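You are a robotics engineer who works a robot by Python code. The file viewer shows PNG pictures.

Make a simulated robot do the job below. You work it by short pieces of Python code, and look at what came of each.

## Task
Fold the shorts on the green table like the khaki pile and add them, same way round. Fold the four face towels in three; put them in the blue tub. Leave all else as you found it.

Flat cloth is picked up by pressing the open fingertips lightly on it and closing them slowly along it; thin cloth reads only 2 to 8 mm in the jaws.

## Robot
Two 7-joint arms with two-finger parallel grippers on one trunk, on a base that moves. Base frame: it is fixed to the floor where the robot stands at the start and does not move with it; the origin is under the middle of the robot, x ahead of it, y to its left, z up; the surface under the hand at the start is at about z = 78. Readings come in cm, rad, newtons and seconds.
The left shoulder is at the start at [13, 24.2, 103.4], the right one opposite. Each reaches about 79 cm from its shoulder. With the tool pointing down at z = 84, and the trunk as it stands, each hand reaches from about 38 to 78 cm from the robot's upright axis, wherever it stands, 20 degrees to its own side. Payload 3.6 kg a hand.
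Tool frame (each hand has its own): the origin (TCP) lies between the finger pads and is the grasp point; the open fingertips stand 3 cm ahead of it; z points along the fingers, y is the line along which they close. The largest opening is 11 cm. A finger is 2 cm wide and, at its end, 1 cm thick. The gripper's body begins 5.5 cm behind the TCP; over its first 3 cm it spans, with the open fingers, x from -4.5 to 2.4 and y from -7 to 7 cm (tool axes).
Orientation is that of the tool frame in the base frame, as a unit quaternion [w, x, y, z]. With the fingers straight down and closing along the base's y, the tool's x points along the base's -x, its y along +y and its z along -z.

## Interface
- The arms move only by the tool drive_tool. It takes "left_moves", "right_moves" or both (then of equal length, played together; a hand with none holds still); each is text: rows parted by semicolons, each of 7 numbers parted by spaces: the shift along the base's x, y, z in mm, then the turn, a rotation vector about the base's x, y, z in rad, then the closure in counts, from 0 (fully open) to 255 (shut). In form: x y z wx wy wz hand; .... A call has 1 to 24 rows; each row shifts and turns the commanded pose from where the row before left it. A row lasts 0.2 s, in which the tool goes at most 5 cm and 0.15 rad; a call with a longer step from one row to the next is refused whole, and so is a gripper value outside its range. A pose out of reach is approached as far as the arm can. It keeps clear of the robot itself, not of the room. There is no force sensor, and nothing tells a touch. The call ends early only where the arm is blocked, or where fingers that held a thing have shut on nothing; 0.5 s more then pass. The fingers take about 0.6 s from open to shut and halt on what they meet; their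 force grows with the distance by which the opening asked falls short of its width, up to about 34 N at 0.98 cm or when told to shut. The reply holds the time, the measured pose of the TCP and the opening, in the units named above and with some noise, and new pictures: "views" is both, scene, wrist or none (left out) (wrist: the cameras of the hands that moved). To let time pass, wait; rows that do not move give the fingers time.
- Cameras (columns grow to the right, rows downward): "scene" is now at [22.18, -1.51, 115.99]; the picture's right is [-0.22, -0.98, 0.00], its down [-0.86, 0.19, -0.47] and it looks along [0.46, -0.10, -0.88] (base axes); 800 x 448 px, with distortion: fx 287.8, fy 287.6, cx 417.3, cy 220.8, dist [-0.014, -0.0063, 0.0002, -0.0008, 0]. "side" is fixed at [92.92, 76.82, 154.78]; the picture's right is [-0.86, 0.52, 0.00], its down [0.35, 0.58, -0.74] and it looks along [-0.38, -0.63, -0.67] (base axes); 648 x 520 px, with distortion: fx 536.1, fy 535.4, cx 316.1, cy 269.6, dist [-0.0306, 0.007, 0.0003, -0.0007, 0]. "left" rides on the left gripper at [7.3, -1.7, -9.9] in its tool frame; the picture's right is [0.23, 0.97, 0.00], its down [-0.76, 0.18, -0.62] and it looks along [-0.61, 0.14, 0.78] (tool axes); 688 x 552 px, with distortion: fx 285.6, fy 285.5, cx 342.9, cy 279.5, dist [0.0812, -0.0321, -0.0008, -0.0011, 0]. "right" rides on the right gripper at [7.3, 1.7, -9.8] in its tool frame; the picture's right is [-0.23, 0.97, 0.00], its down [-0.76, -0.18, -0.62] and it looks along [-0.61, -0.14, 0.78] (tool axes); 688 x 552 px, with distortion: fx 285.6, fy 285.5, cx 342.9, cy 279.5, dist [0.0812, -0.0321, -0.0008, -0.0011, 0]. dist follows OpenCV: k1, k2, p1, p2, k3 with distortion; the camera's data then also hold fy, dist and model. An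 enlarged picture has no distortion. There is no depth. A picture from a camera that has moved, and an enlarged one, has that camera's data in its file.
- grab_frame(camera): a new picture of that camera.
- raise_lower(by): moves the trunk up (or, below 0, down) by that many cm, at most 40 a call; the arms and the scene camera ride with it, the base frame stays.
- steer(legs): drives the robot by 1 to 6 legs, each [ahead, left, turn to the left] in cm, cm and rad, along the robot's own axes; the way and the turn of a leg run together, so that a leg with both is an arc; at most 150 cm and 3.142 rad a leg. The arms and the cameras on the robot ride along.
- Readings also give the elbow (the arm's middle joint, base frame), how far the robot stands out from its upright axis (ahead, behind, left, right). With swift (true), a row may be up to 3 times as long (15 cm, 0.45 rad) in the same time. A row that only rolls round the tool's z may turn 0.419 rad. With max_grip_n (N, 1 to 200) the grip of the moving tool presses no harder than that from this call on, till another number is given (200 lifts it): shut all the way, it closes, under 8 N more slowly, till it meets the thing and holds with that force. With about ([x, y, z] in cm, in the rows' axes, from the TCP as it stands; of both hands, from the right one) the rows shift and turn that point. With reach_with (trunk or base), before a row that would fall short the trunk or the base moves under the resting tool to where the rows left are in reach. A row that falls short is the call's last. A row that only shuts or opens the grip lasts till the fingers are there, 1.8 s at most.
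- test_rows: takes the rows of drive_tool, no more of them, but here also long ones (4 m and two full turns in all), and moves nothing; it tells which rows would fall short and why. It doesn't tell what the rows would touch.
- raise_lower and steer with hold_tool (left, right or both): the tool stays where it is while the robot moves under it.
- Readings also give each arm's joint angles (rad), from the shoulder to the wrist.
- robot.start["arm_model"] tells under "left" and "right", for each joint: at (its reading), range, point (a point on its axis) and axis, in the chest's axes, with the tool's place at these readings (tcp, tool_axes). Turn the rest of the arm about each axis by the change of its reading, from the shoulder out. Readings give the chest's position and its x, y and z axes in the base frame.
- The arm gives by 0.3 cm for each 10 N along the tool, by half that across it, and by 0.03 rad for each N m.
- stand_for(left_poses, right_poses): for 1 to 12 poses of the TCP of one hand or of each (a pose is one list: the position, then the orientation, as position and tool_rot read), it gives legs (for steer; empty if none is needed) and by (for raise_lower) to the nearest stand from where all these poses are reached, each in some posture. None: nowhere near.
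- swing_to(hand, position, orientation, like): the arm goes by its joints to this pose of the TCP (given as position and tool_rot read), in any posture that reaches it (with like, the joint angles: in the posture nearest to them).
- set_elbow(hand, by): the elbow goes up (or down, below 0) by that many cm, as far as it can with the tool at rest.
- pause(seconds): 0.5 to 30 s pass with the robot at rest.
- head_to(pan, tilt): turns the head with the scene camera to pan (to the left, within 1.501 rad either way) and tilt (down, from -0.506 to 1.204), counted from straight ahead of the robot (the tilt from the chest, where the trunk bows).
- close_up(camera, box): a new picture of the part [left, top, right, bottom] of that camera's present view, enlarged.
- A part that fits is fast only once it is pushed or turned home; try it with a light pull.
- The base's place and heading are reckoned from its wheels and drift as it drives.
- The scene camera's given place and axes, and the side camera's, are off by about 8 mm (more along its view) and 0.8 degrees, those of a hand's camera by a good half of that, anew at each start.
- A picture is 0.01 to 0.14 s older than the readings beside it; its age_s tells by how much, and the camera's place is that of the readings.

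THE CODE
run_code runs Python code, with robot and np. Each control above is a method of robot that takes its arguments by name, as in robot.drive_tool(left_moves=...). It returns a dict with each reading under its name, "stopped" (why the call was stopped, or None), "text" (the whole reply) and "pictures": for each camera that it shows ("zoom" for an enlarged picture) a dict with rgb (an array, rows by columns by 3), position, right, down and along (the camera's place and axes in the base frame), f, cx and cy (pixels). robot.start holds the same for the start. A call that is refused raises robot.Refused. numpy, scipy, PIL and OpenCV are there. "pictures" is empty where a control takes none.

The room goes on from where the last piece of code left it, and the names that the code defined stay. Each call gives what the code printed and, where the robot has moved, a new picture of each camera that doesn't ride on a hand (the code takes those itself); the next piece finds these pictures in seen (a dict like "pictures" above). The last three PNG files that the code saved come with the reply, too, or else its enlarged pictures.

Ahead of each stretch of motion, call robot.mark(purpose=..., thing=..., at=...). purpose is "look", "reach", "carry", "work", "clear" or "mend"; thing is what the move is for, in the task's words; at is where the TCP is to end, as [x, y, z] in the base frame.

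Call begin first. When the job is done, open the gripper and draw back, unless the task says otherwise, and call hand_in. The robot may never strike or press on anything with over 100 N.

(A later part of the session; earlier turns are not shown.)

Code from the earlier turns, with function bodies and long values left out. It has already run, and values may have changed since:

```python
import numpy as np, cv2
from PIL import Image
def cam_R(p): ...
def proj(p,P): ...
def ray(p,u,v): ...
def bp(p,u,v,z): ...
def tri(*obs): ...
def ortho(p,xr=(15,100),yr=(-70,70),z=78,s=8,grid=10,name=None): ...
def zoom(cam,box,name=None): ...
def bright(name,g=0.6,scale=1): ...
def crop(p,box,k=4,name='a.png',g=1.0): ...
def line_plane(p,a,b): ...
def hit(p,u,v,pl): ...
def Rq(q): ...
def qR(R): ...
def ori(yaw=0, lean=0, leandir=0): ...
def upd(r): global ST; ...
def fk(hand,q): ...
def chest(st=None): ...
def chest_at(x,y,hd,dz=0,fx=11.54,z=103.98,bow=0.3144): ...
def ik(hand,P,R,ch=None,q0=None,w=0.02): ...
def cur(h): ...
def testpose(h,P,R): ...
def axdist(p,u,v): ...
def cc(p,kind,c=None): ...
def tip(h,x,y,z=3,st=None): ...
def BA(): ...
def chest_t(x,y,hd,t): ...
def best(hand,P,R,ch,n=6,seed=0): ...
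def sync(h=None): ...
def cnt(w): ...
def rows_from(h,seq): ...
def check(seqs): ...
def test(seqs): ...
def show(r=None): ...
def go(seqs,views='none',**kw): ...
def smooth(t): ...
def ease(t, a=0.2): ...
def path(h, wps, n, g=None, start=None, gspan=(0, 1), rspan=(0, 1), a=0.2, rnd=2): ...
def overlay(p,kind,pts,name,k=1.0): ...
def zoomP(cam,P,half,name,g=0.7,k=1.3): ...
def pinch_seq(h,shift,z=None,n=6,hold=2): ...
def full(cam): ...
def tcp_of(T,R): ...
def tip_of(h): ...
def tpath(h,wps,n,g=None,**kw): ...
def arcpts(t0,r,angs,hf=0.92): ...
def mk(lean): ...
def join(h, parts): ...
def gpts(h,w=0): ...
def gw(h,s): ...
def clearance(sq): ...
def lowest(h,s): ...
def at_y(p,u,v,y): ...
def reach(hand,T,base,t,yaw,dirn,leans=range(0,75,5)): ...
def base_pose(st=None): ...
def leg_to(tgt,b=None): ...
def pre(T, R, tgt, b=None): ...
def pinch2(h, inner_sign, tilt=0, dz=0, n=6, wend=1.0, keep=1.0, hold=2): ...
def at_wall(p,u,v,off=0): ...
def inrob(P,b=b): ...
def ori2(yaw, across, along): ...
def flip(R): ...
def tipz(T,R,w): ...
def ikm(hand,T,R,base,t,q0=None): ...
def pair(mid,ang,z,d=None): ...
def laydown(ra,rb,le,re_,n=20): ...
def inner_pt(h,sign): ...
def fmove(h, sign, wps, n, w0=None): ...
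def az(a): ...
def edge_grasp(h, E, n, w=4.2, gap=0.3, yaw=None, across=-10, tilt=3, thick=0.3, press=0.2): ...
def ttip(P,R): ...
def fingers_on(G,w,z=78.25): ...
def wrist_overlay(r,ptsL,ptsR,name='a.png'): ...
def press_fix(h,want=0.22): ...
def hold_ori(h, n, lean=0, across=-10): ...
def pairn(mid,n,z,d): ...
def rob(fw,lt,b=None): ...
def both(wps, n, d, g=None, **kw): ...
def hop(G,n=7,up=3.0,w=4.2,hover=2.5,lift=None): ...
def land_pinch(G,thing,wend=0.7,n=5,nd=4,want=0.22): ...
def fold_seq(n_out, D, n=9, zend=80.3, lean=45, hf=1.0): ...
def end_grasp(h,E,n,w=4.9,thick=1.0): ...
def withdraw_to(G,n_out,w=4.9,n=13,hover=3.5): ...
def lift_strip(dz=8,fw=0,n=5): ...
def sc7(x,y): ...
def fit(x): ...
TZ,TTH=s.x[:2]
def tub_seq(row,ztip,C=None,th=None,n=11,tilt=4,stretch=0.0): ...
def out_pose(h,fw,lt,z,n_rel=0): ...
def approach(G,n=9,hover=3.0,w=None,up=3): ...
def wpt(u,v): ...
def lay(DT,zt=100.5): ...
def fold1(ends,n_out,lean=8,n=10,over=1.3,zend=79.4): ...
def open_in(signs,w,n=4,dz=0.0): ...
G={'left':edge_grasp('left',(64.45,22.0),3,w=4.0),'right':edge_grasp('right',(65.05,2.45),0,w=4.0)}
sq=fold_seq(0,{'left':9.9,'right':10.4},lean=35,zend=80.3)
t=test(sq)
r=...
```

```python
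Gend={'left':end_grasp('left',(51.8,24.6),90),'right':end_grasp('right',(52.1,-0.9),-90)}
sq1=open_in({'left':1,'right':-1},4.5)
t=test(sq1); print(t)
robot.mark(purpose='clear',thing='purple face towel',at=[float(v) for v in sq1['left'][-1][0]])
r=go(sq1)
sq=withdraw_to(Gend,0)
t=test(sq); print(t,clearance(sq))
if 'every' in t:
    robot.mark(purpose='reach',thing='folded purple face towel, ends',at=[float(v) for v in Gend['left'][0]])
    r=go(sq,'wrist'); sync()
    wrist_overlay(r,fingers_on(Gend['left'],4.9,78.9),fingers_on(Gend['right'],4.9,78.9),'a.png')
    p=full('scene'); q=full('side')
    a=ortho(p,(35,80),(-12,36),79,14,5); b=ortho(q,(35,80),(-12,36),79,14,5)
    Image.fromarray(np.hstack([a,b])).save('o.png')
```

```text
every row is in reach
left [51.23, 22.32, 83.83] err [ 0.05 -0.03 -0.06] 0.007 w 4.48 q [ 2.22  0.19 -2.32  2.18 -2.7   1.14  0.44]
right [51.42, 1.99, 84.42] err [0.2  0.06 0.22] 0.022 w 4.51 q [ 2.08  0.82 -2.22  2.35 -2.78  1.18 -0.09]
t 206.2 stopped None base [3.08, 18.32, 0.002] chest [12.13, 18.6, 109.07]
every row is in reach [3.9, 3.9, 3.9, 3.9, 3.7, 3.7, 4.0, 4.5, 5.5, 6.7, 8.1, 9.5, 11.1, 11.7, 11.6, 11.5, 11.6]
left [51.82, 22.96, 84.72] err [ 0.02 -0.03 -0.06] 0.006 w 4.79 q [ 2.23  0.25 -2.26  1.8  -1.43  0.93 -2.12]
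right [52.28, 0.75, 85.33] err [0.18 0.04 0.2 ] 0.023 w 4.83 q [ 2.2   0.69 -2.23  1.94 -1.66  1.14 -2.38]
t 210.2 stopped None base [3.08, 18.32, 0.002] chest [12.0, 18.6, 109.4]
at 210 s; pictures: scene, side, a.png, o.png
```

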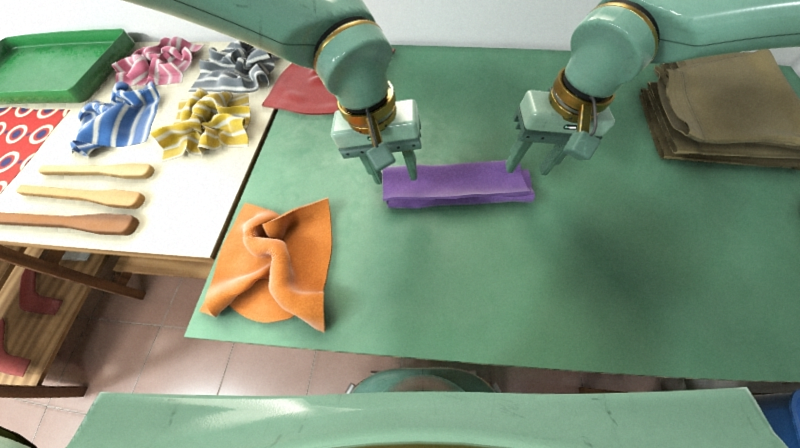

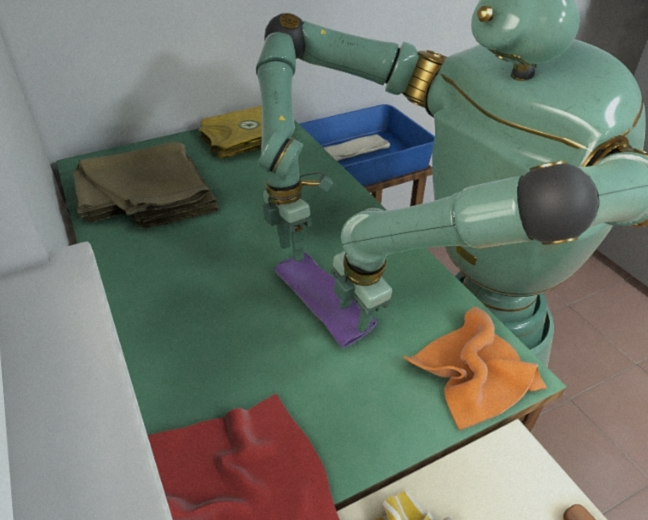

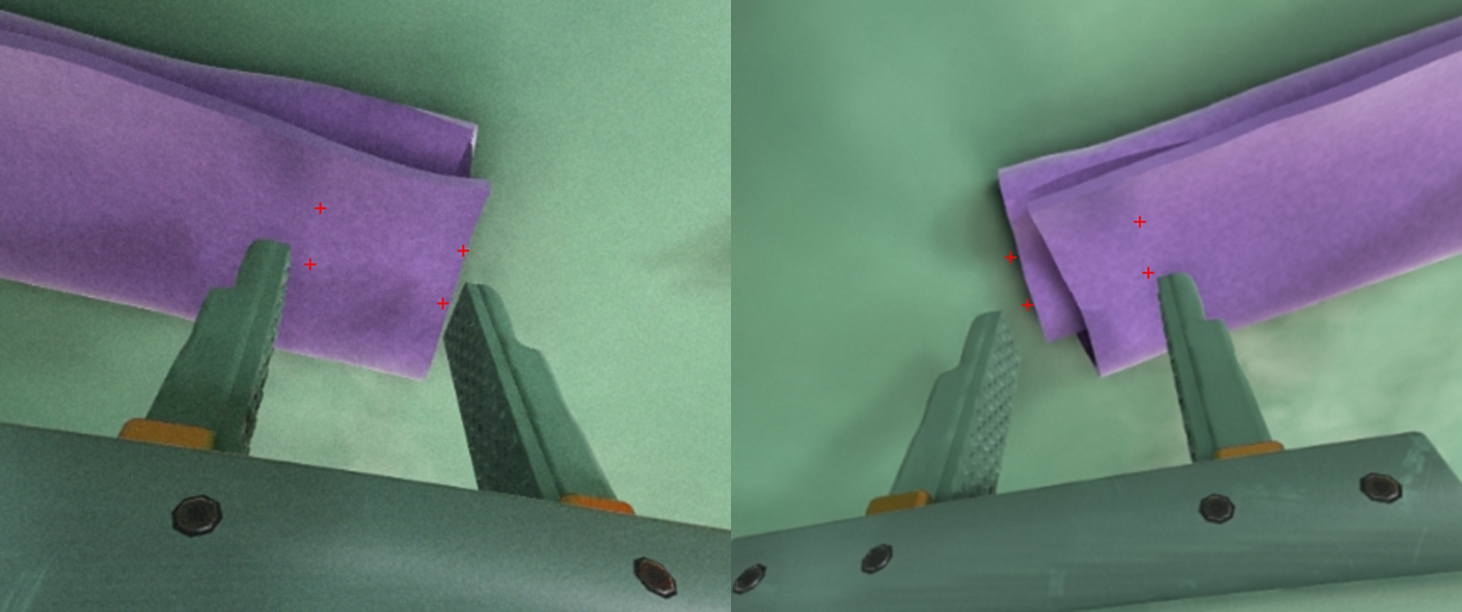

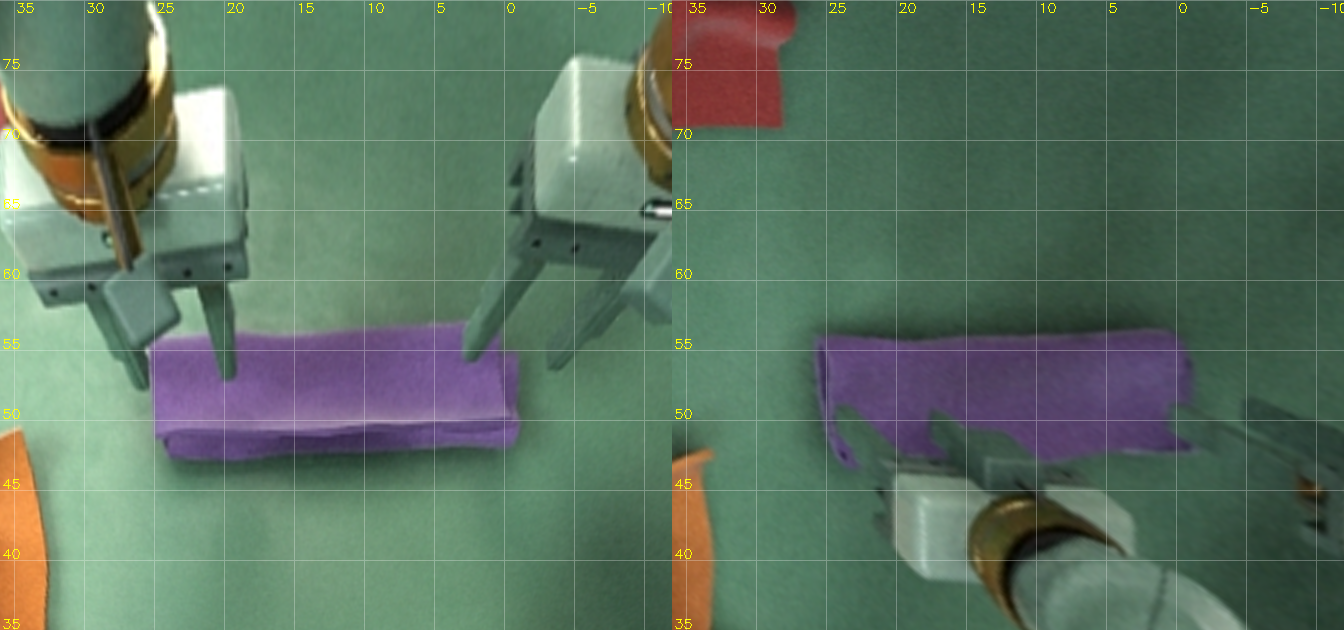

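```python
Gend={'left':end_grasp('left',(51.7,25.1),90),'right':end_grasp('right',(52.1,-1.1),-90)}
robot.mark(purpose='reach',thing='folded purple face towel, ends',at=[float(v) for v in Gend['left'][0]])
r=land_pinch(Gend,'',wend=1.5)
wrist_overlay(r,[],[],'a.png')
print(tip_of('left'),tip_of('right'))
```

```text
left [51.66, 23.42, 81.6] err [-0.04 -0.07  0.32] 0.008 w 4.83 q [ 2.15  0.26 -2.27  1.8  -1.53  0.9  -2.06]
right [52.07, 0.53, 81.82] err [-0.03  0.02  0.19] 0.003 w 4.83 q [ 2.11  0.71 -2.21  1.93 -1.73  1.09 -2.35]
t 211.4 stopped None base [3.08, 18.32, 0.002] chest [12.01, 18.62, 109.14]
left [51.69, 21.74, 81.92] err [-0.01 -0.07  0.3 ] 0.006 w 0.94 q [ 2.15  0.22 -2.24  1.77 -1.52  0.92 -2.06]
right [52.19, 2.27, 82.18] err [0.09 0.08 0.28] 0.006 w 1.05 q [ 2.1   0.67 -2.19  1.92 -1.72  1.1  -2.32]
t 214.1 stopped None base [3.08, 18.32, 0.002] chest [12.01, 18.65, 109.11]
[51.7        21.34076626 78.65287357] [52.1         2.65923374 78.93267415]
at 214 s; pictures: scene, side, a.png
```

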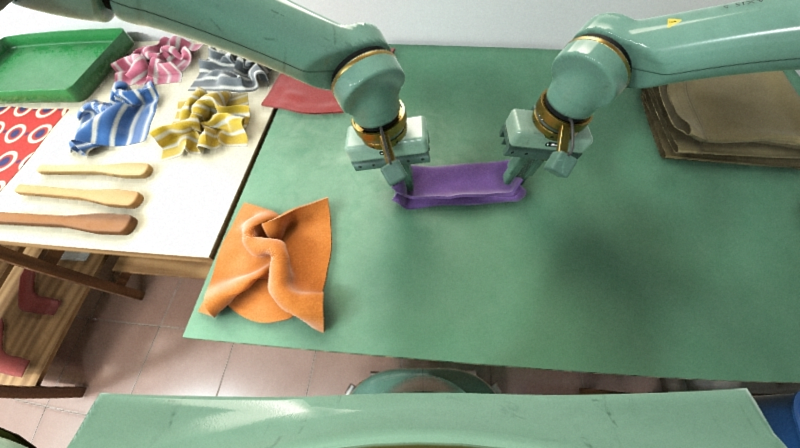

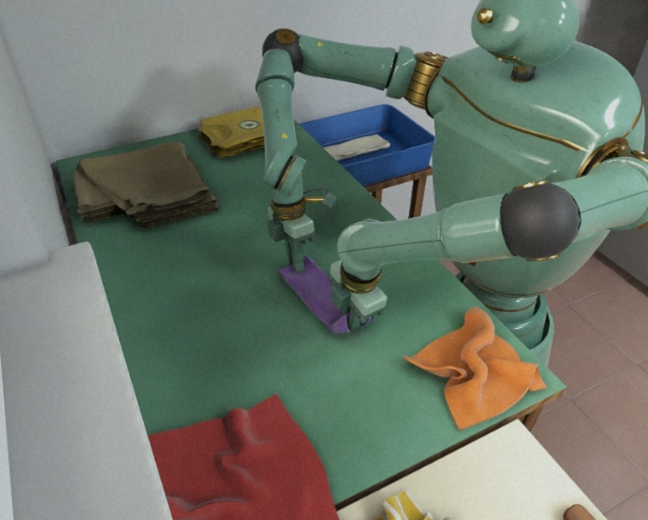

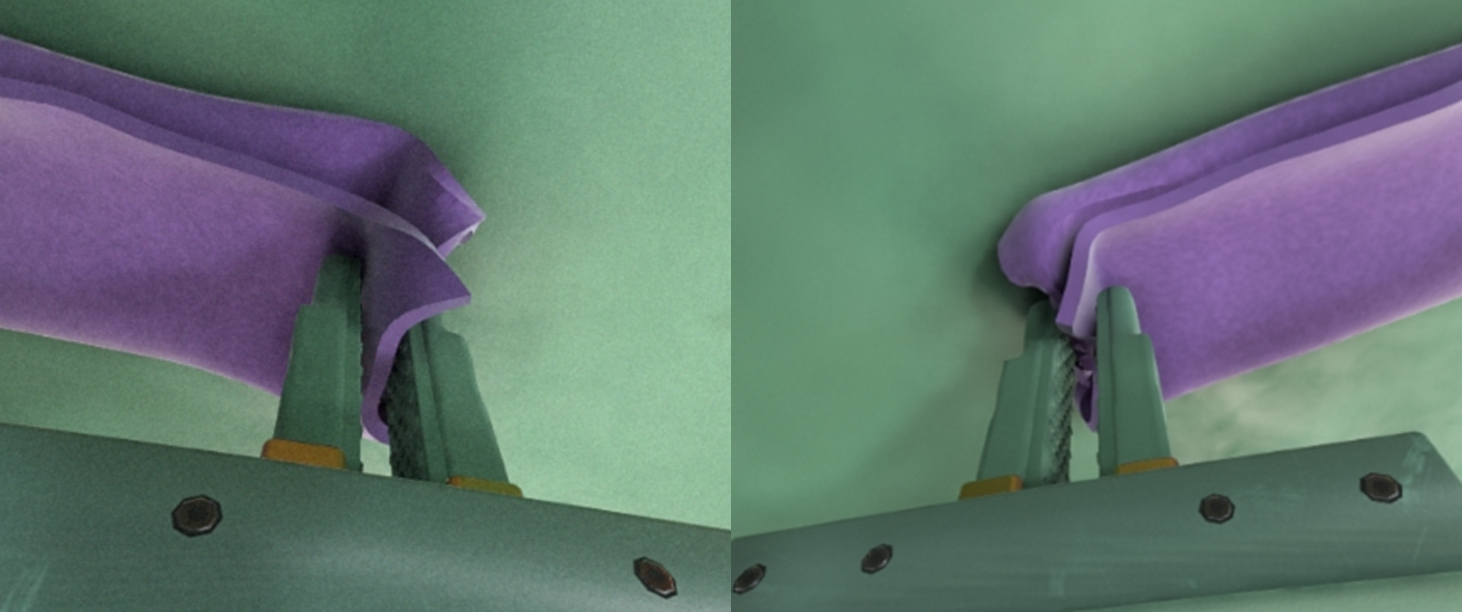

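```python
sq=lift_strip(8.5,2)
t=test(sq); print(t)
robot.mark(purpose='carry',thing='folded purple face towel',at=[float(v) for v in sq['left'][-1][0]])
r=go(sq,'wrist'); wrist_overlay(r,[],[],'a.png')
z=zoomP('side',(54,12,86),70,'b.png')
```

```text
every row is in reach
left [53.73, 21.67, 90.08] err [ 0.03 -0.14 -0.04] 0.007 w 0.88 q [ 2.27  0.26 -2.14  1.72 -1.39  1.12 -2.25]
right [54.11, 2.23, 90.36] err [ 0.01  0.04 -0.04] 0.004 w 0.66 q [ 2.25  0.68 -2.12  1.87 -1.59  1.29 -2.48]
t 215.6 stopped None base [3.08, 18.32, 0.002] chest [12.11, 18.61, 109.1]
at 216 s; pictures: scene, side, a.png, b.png
```

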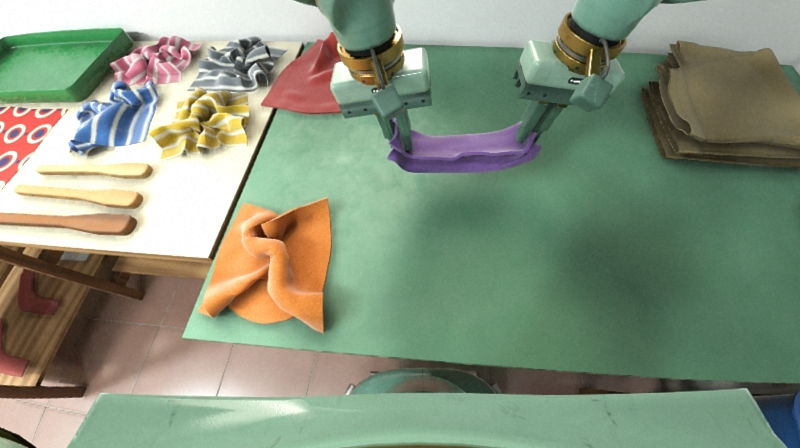

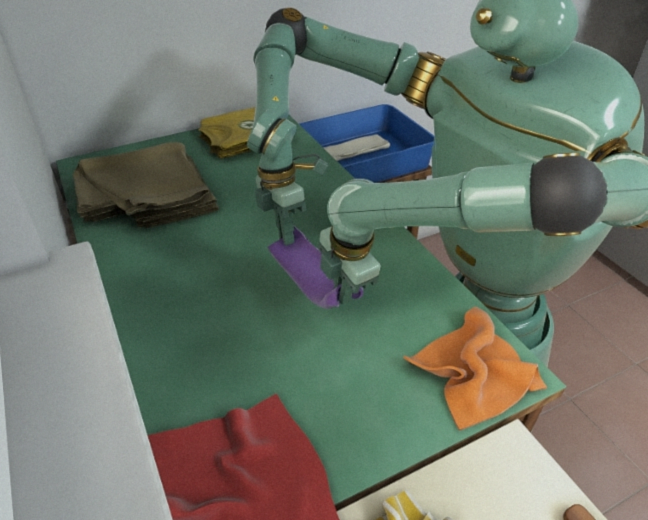

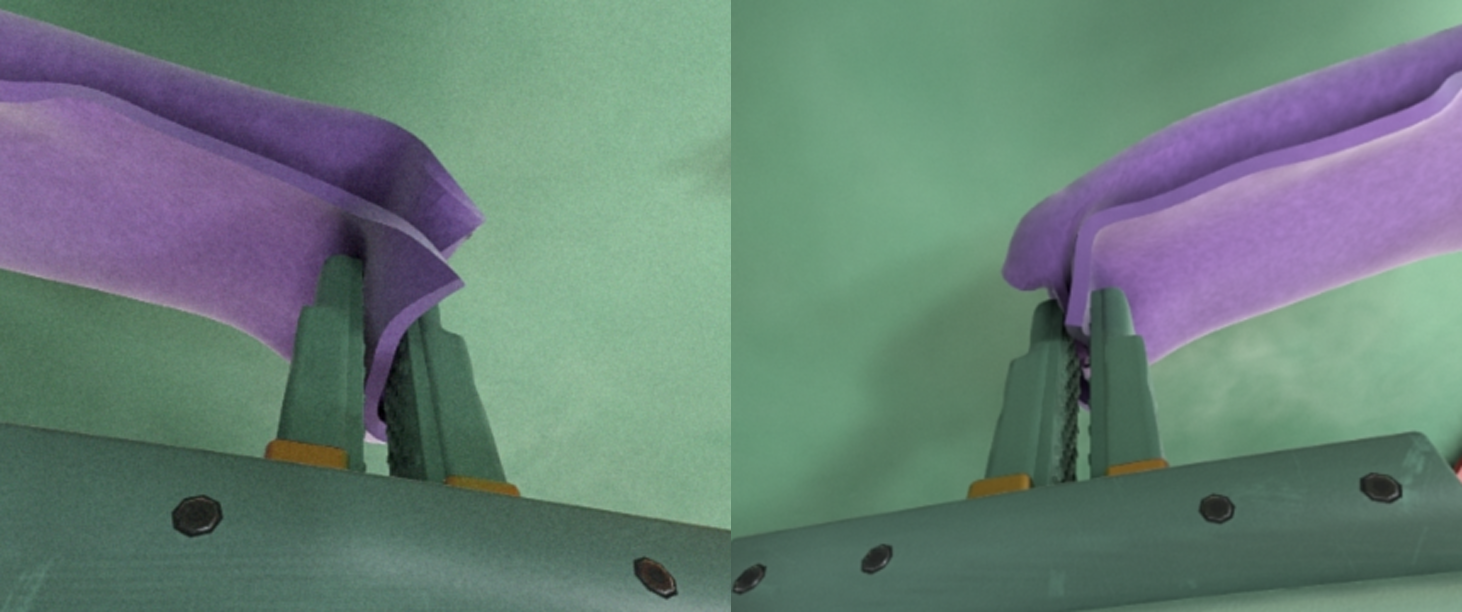

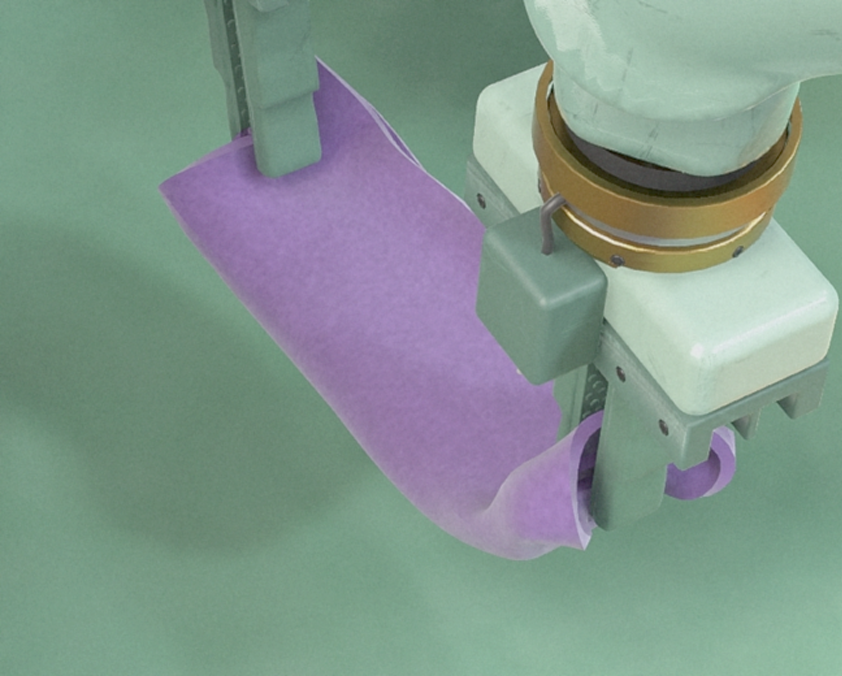

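```python
B=(2.7,8.5,-93.0)
robot.mark(purpose='carry',thing='folded purple face towel to the blue tub',at=[6.0,-46.0,67.0])
r=upd(robot.steer(legs=[leg_to(B)])); sync(); show(r); print(base_pose())
p=full('scene'); q=full('side')
a=ortho(p,(-30,25),(-75,-25),71,12,5); b=ortho(q,(-30,25),(-75,-25),71,12,5)
Image.fromarray(np.hstack([a,b])).save('o.png')
sq=tub_seq(-5.6,63.5,stretch=0.4); print(test(sq),clearance(sq)); print(sq['left'][-1][0],sq['right'][-1][0])
```

```text
left [2.84, -42.48, 90.12] err [0. 0. 0.] 0.0 w 0.84 q [ 2.27  0.27 -2.14  1.72 -1.39  1.12 -2.24]
right [-16.55, -41.61, 90.36] err [0. 0. 0.] 0.0 w 0.63 q [ 2.25  0.68 -2.12  1.87 -1.59  1.29 -2.48]
t 220.0 stopped None base [3.08, 8.08, -1.635] chest [2.43, -0.79, 109.1]
[  3.30913665   8.44171243 -93.7096458 ]
every row is in reach [8.5, 8.3, 8.2, 8.0, 7.8, 7.6, 7.5, 7.5, 7.5, 7.5, 7.5]
[  6.48304979 -46.19071853  66.49269215] [-12.69380177 -44.45676705  66.84269215]
at 220 s; pictures: scene, side, o.png
```

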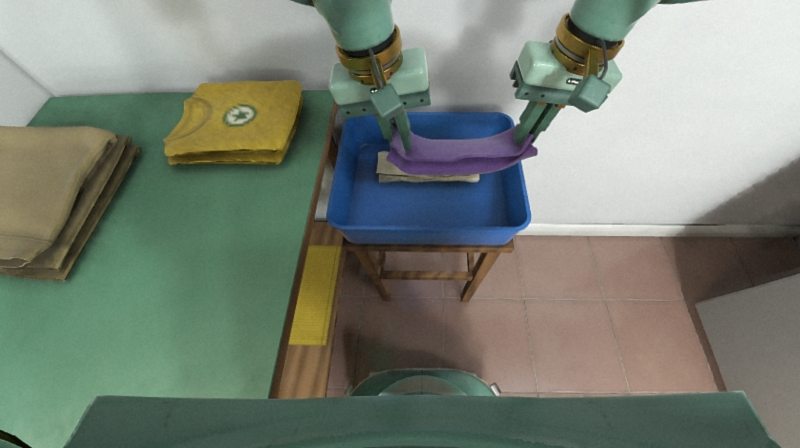

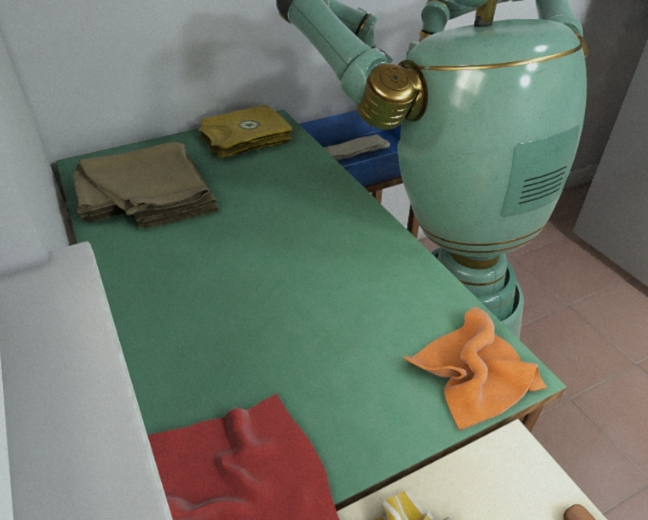

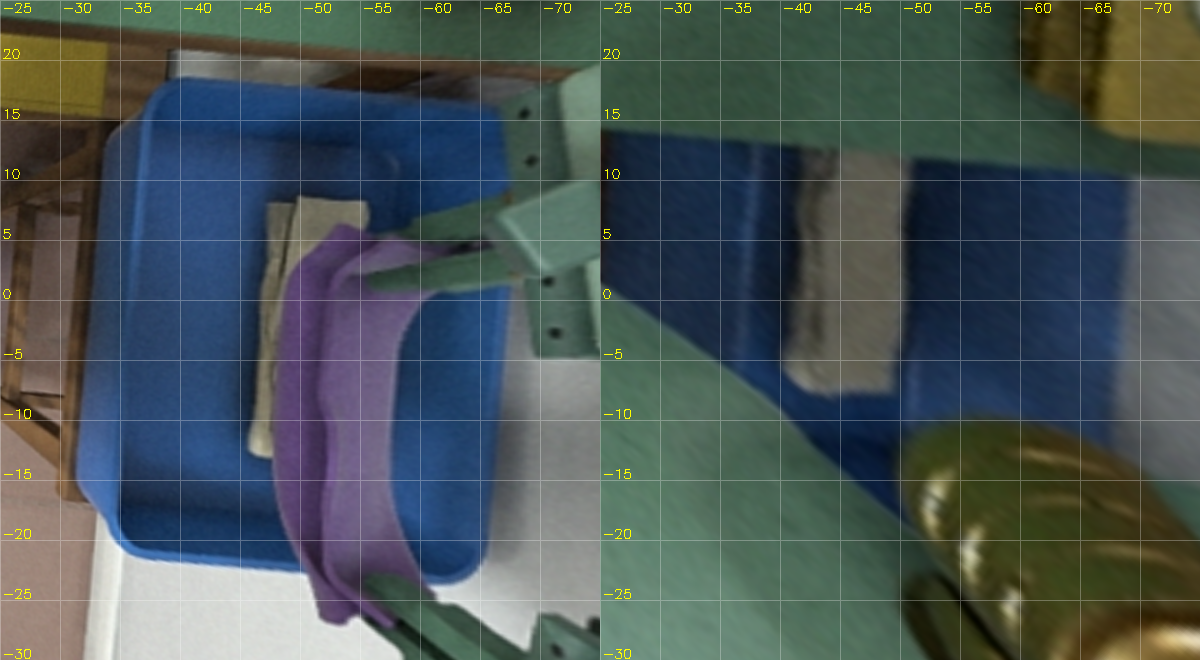

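```python
TUBC2=np.array([-2.8,-50.9,0.])
sq=tub_seq(-5.4,63.5,C=TUBC2,stretch=0.4); t=test(sq); print(t)
if 'every' in t:
    robot.mark(purpose='carry',thing='folded purple face towel into the blue tub',at=[float(v) for v in sq['left'][-1][0]])
    r=go(sq,'wrist'); wrist_overlay(r,[],[],'a.png')
    z=zoomP('scene',(-3,-48,63),110,'b.png')
```

```text
every row is in reach
left [7.17, -46.38, 66.61] err [-0.1   0.01  0.12] 0.011 w 0.84 q [ 1.72  0.19 -2.24  1.3  -1.67  0.95 -2.34]
right [-11.74, -44.6, 66.97] err [0.16 0.05 0.13] 0.006 w 0.63 q [ 1.71  0.32 -2.19  1.39 -1.78  0.98 -2.3 ]
t 222.9 stopped None base [3.08, 8.08, -1.635] chest [2.42, -0.77, 109.2]
at 223 s; pictures: scene, side, a.png, b.png
```

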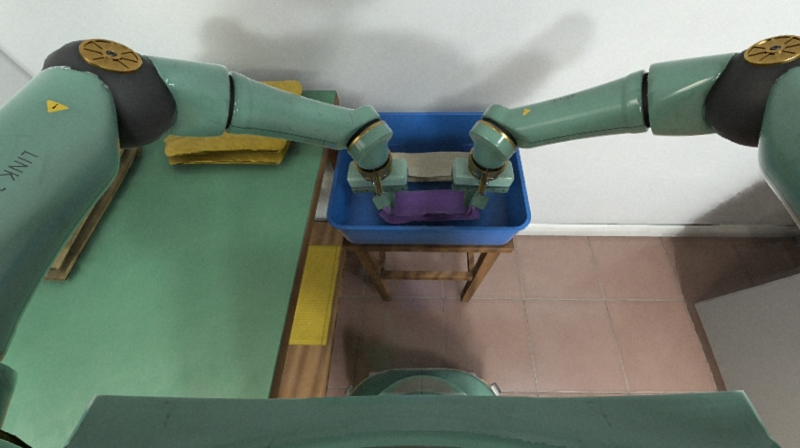

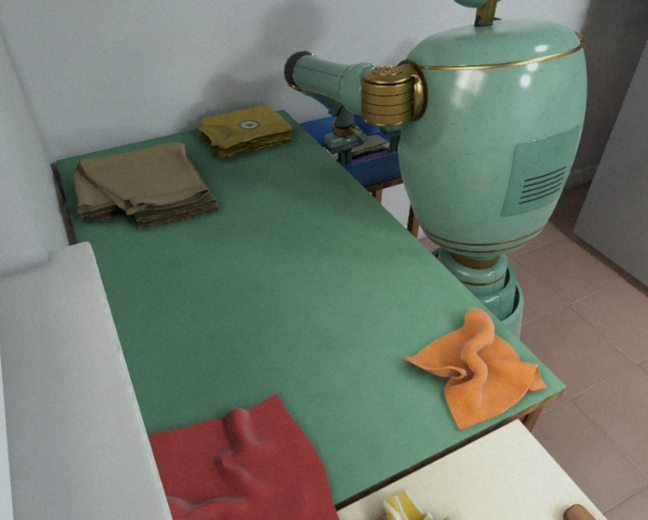

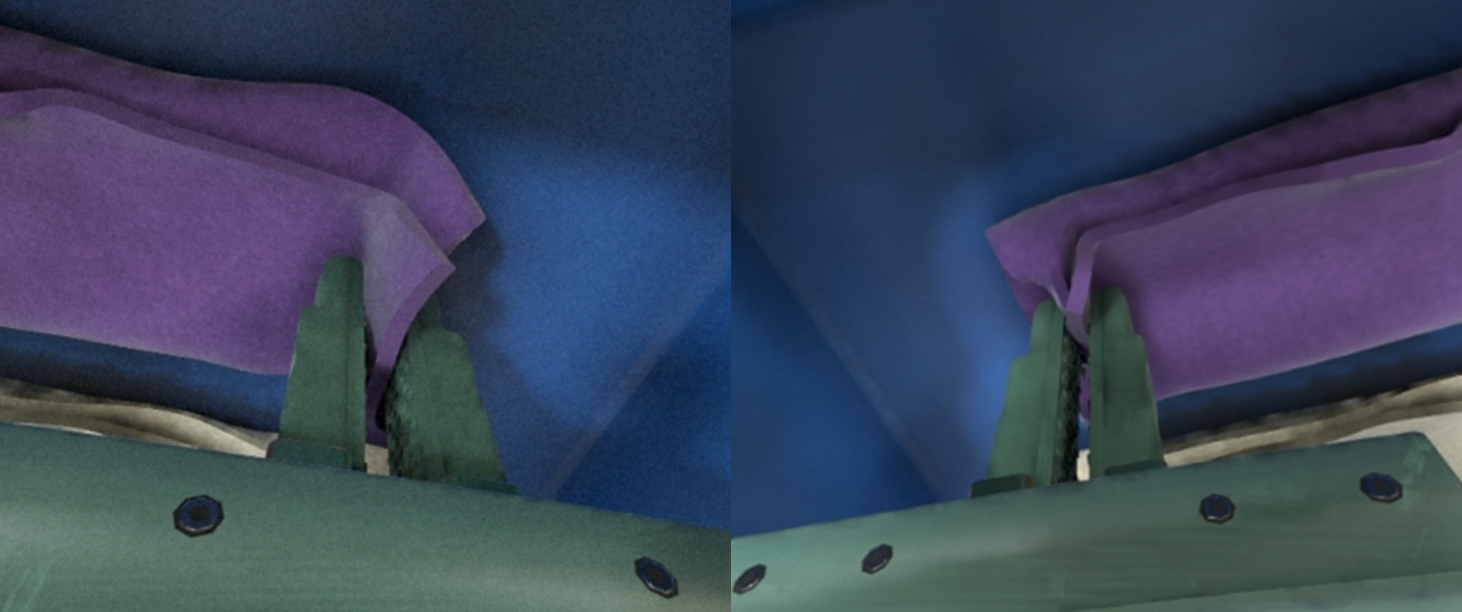

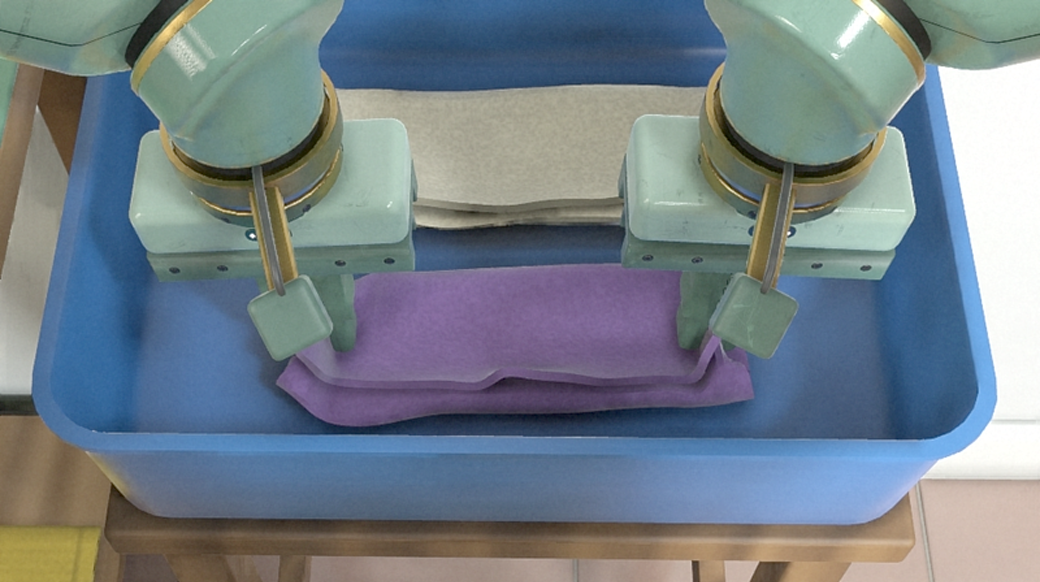

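```python
sq={h:fmove(h,s,[(inner_pt(h,s)+az(TTH)*(0.35 if h=='left' else -0.35),None,5.0)],[4]) for h,s in (('left',-1),('right',1))}
t=test(sq); print(t)
robot.mark(purpose='clear',thing='folded purple face towel',at=[float(v) for v in sq['left'][-1][0]])
r=go(sq,'wrist'); wrist_overlay(r,[],[],'a.png')
z=zoomP('scene',(-3,-48,63),110,'b.png')
```

```text
every row is in reach
left [9.61, -46.67, 66.39] err [-0.08 -0.06  0.04] 0.009 w 5.08 q [ 1.71  0.26 -2.23  1.33 -1.7   0.96 -2.37]
right [-14.34, -44.39, 66.7] err [0.08 0.04 0.01] 0.003 w 5.04 q [ 1.72  0.38 -2.21  1.43 -1.78  0.96 -2.33]
t 224.4 stopped None base [3.08, 8.08, -1.635] chest [2.43, -0.81, 109.11]
at 225 s; pictures: scene, side, a.png, b.png
```

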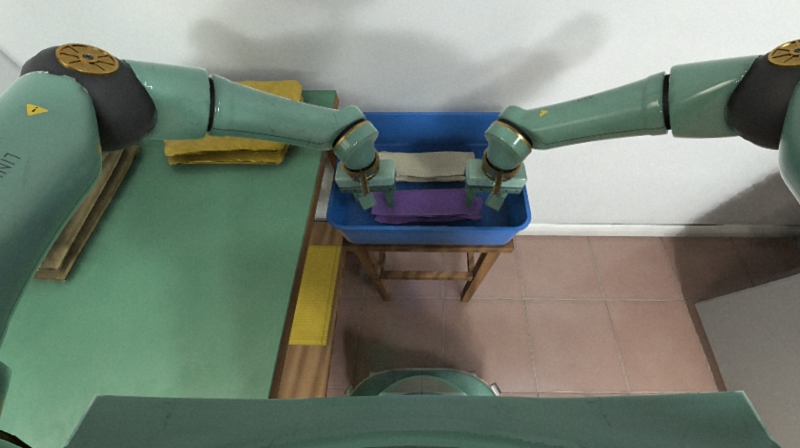

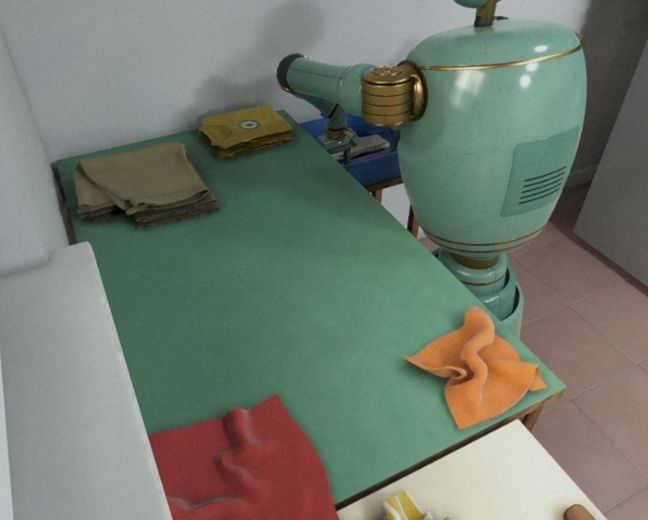

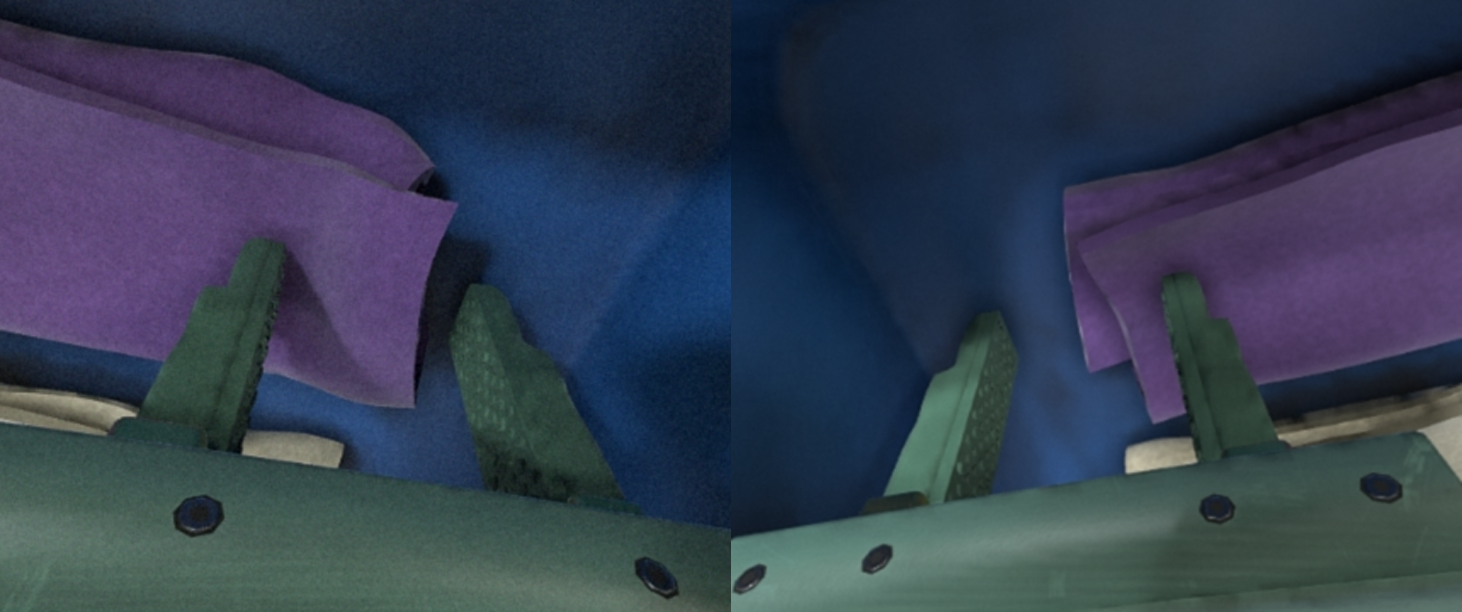

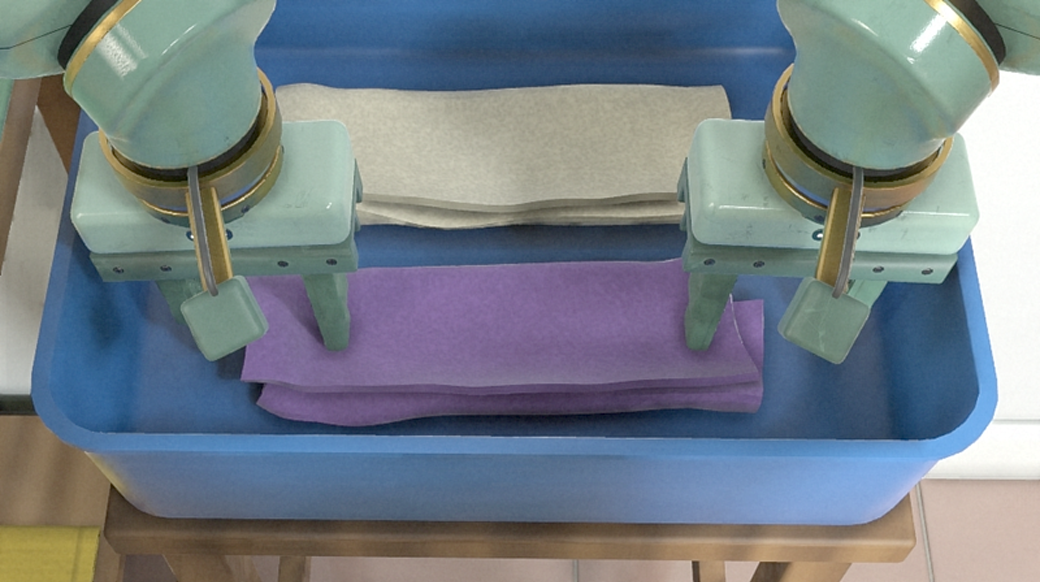

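```python
zr=zoomP('side',(80,40,78),130,'b.png')
zo=zoomP('side',(39,42,78),90,'c.png')
q=full('side')
ortho(q,(20,98),(15,62),78.3,13,5,'o.png')
```

```text
at 225 s; pictures: b.png, c.png, o.png
```

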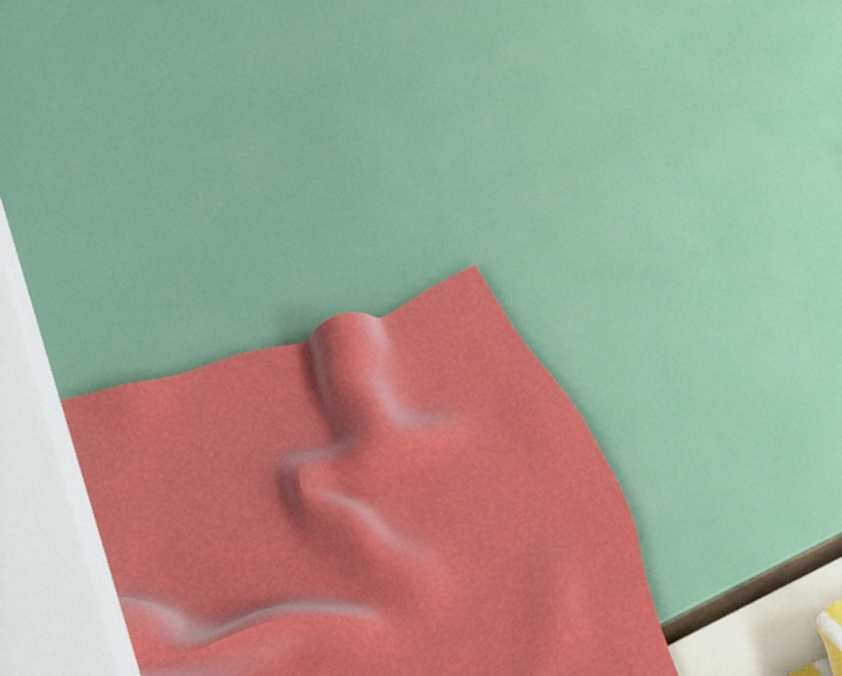

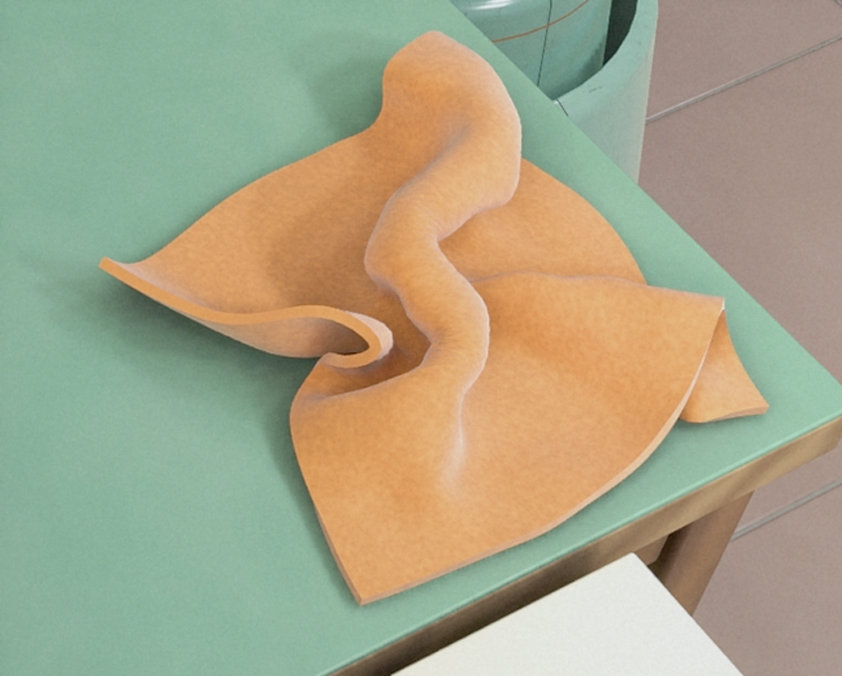

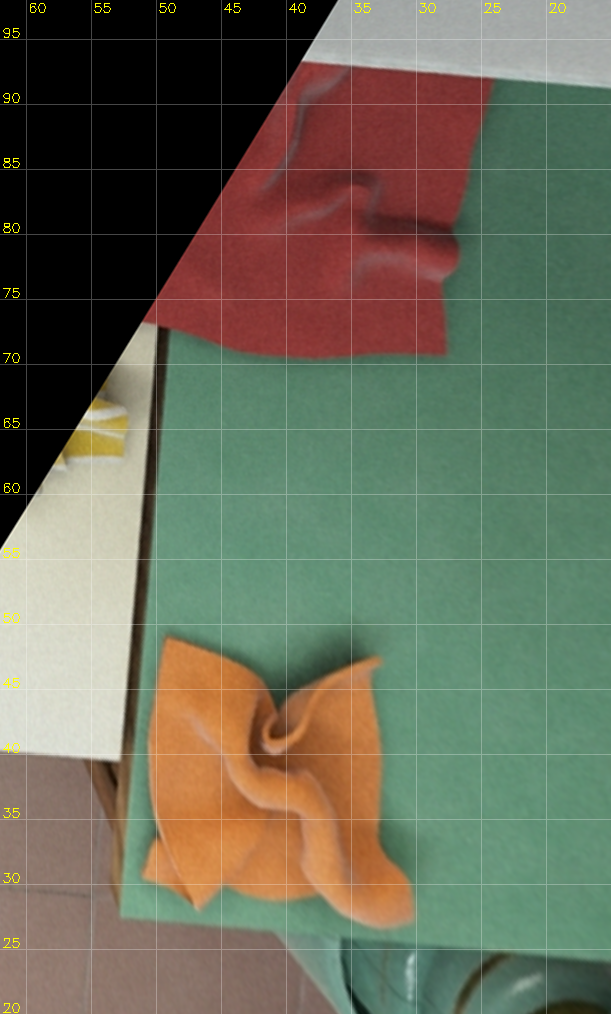

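```python
sync()
sq={}
for h,(fw,lt,nr) in {'left':(48,23,-14),'right':(46,2,25)}.items():
    P,R=out_pose(h,fw,lt,88,nr); t0=tip_of(h)
    sq[h]=tpath(h,[(np.r_[t0[:2],82.0],None),(np.r_[t0[:2]*0.7+P[:2]*0.3,87.0],None),(P,R)],17,cnt(4.2),rspan=(.28,1),gspan=(.3,.8))
print([np.round(ttip(s[0],s[1]),1).tolist() for s in sq['left']])
t=test(sq); print(t,clearance(sq))
```

```text
[[9.4, -46.6, 63.8], [9.4, -46.6, 64.9], [9.4, -46.6, 66.8], [9.4, -46.6, 69.3], [9.4, -46.6, 71.9], [9.4, -46.6, 74.5], [9.5, -46.6, 77.0], [9.8, -46.5, 79.6], [10.3, -46.3, 82.1], [11.3, -45.8, 84.4], [13.2, -45.1, 86.0], [15.4, -44.2, 86.9], [17.7, -43.2, 87.4], [20.0, -42.2, 87.7], [21.8, -41.5, 87.9], [22.8, -41.1, 88.0], [23.2, -41.0, 88.0]]
every row is in reach [12.3, 12.3, 12.3, 12.3, 12.2, 11.9, 11.7, 11.5, 10.4, 8.6, 7.2, 6.2, 5.6, 5.2, 5.0, 4.8, 4.7]
at 225 s; pictures: scene, side
```

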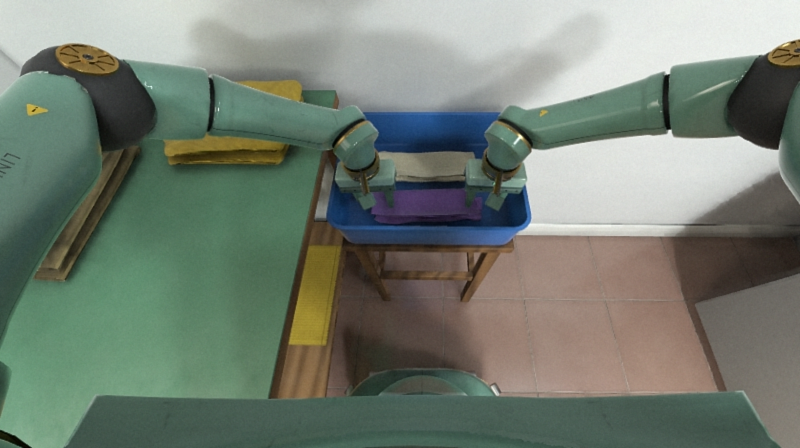

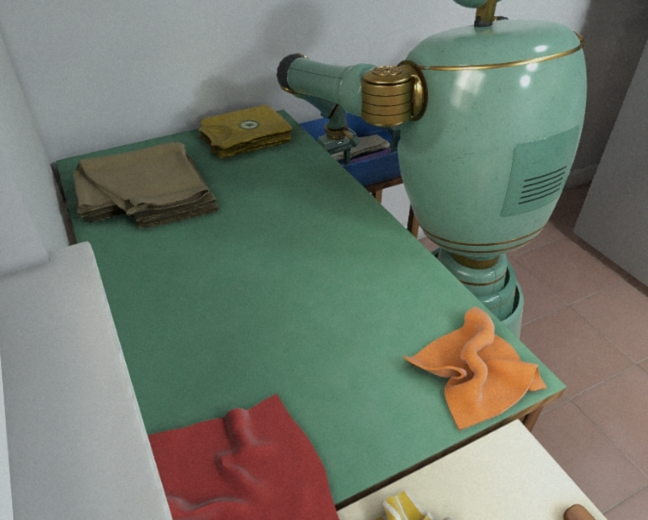

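```python
robot.mark(purpose='clear',thing='blue tub',at=[float(v) for v in sq['left'][-1][0]])
r=go(sq); sync()
z=zoomP('scene',(-3,-50,63),90,'b.png')
ortho(z,(-25,20),(-70,-32),63.3,16,5,'o.png')
```

```text
left [23.72, -41.14, 90.87] err [ 0.06 -0.03 -0.08] 0.008 w 4.17 q [ 2.32  0.92 -2.17  1.98 -1.62  1.4  -1.33]
right [1.83, -37.76, 90.94] err [-0.02  0.03 -0.01] 0.004 w 4.13 q [ 2.16  0.21 -1.93  1.74 -1.53  1.3  -0.99]
t 228.5 stopped None base [3.08, 8.08, -1.635] chest [2.44, -0.81, 109.16]
at 228 s; pictures: scene, side, b.png, o.png
```

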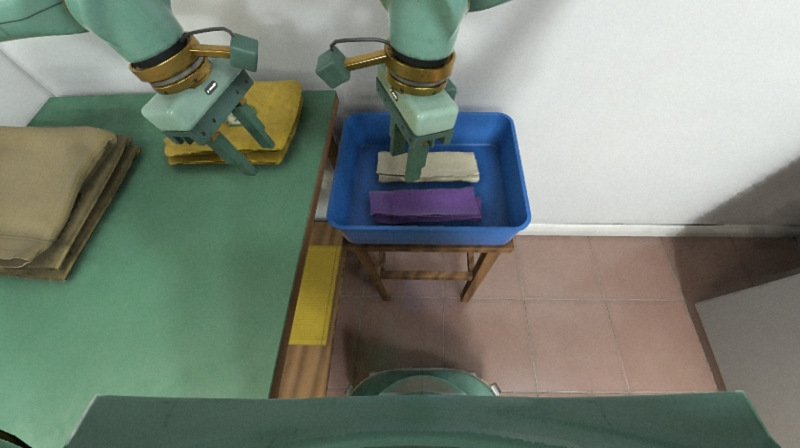

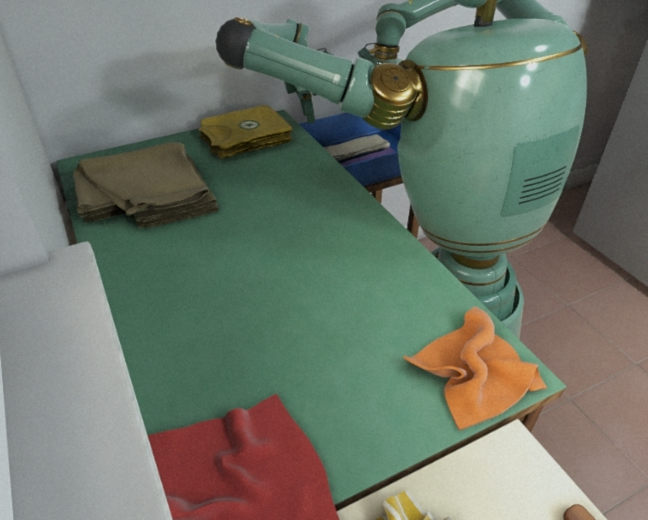

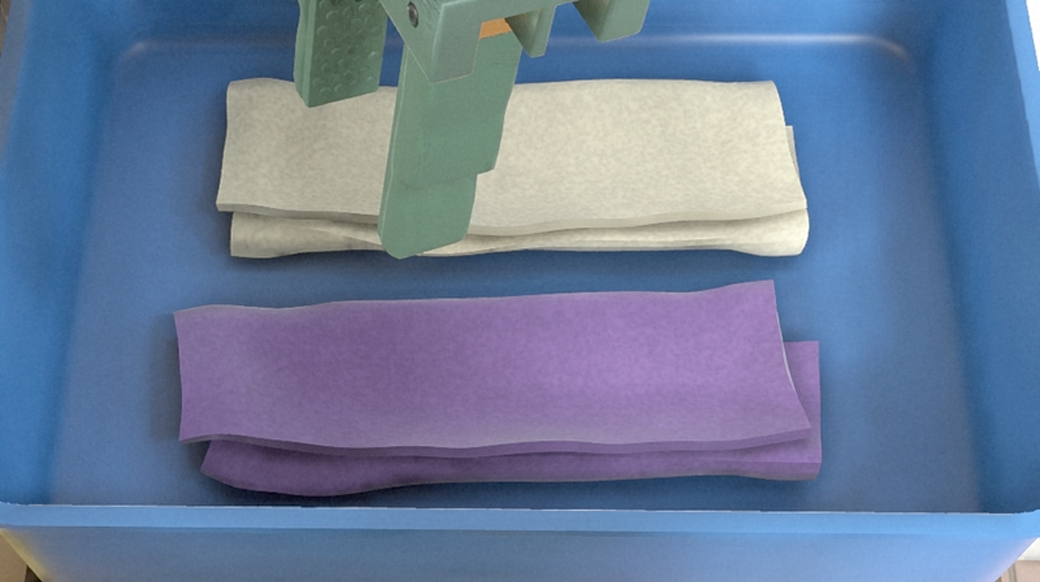

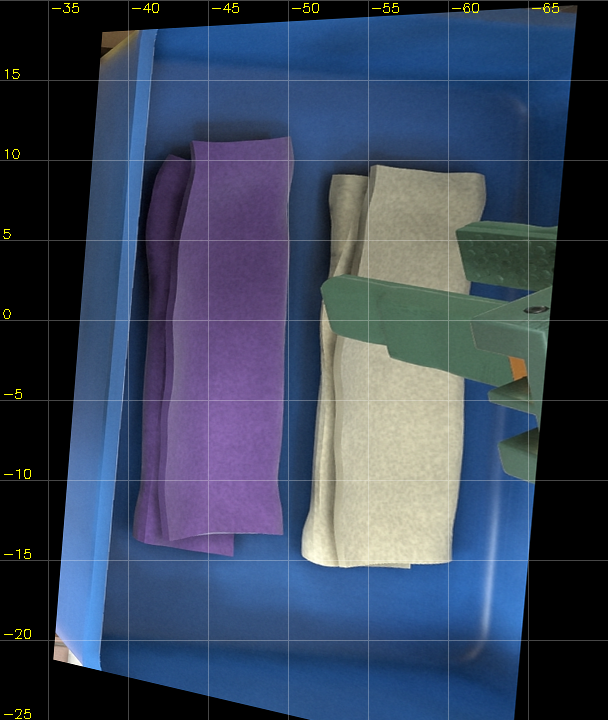

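```python
b0=base_pose(); M=(1.2,20.0,-47.0); B=(0.5,32.0,0.0)
robot.mark(purpose='reach',thing='orange face towel',at=[47.0,35.0,90.0])
r=upd(robot.steer(legs=[leg_to(M,b0),leg_to(B,np.array(M))])); sync(); show(r); print(base_pose())
zs=zoomP('scene',(41,42,79),110,'b.png')
zo=zoomP('side',(39,42,78),90,'c.png')
```

```text
left [46.74, 57.18, 90.88] err [0. 0. 0.] 0.0 w 4.17 q [ 2.32  0.92 -2.17  1.98 -1.62  1.4  -1.33]
right [45.62, 35.07, 90.96] err [0. 0. 0.] 0.0 w 4.13 q [ 2.16  0.21 -1.93  1.74 -1.53  1.3  -0.99]
t 233.4 stopped None base [-0.01, 31.73, 0.034] chest [8.7, 32.13, 109.15]
[-0.56620723 32.1088456   1.86238817]
at 233 s; pictures: scene, side, b.png, c.png
```

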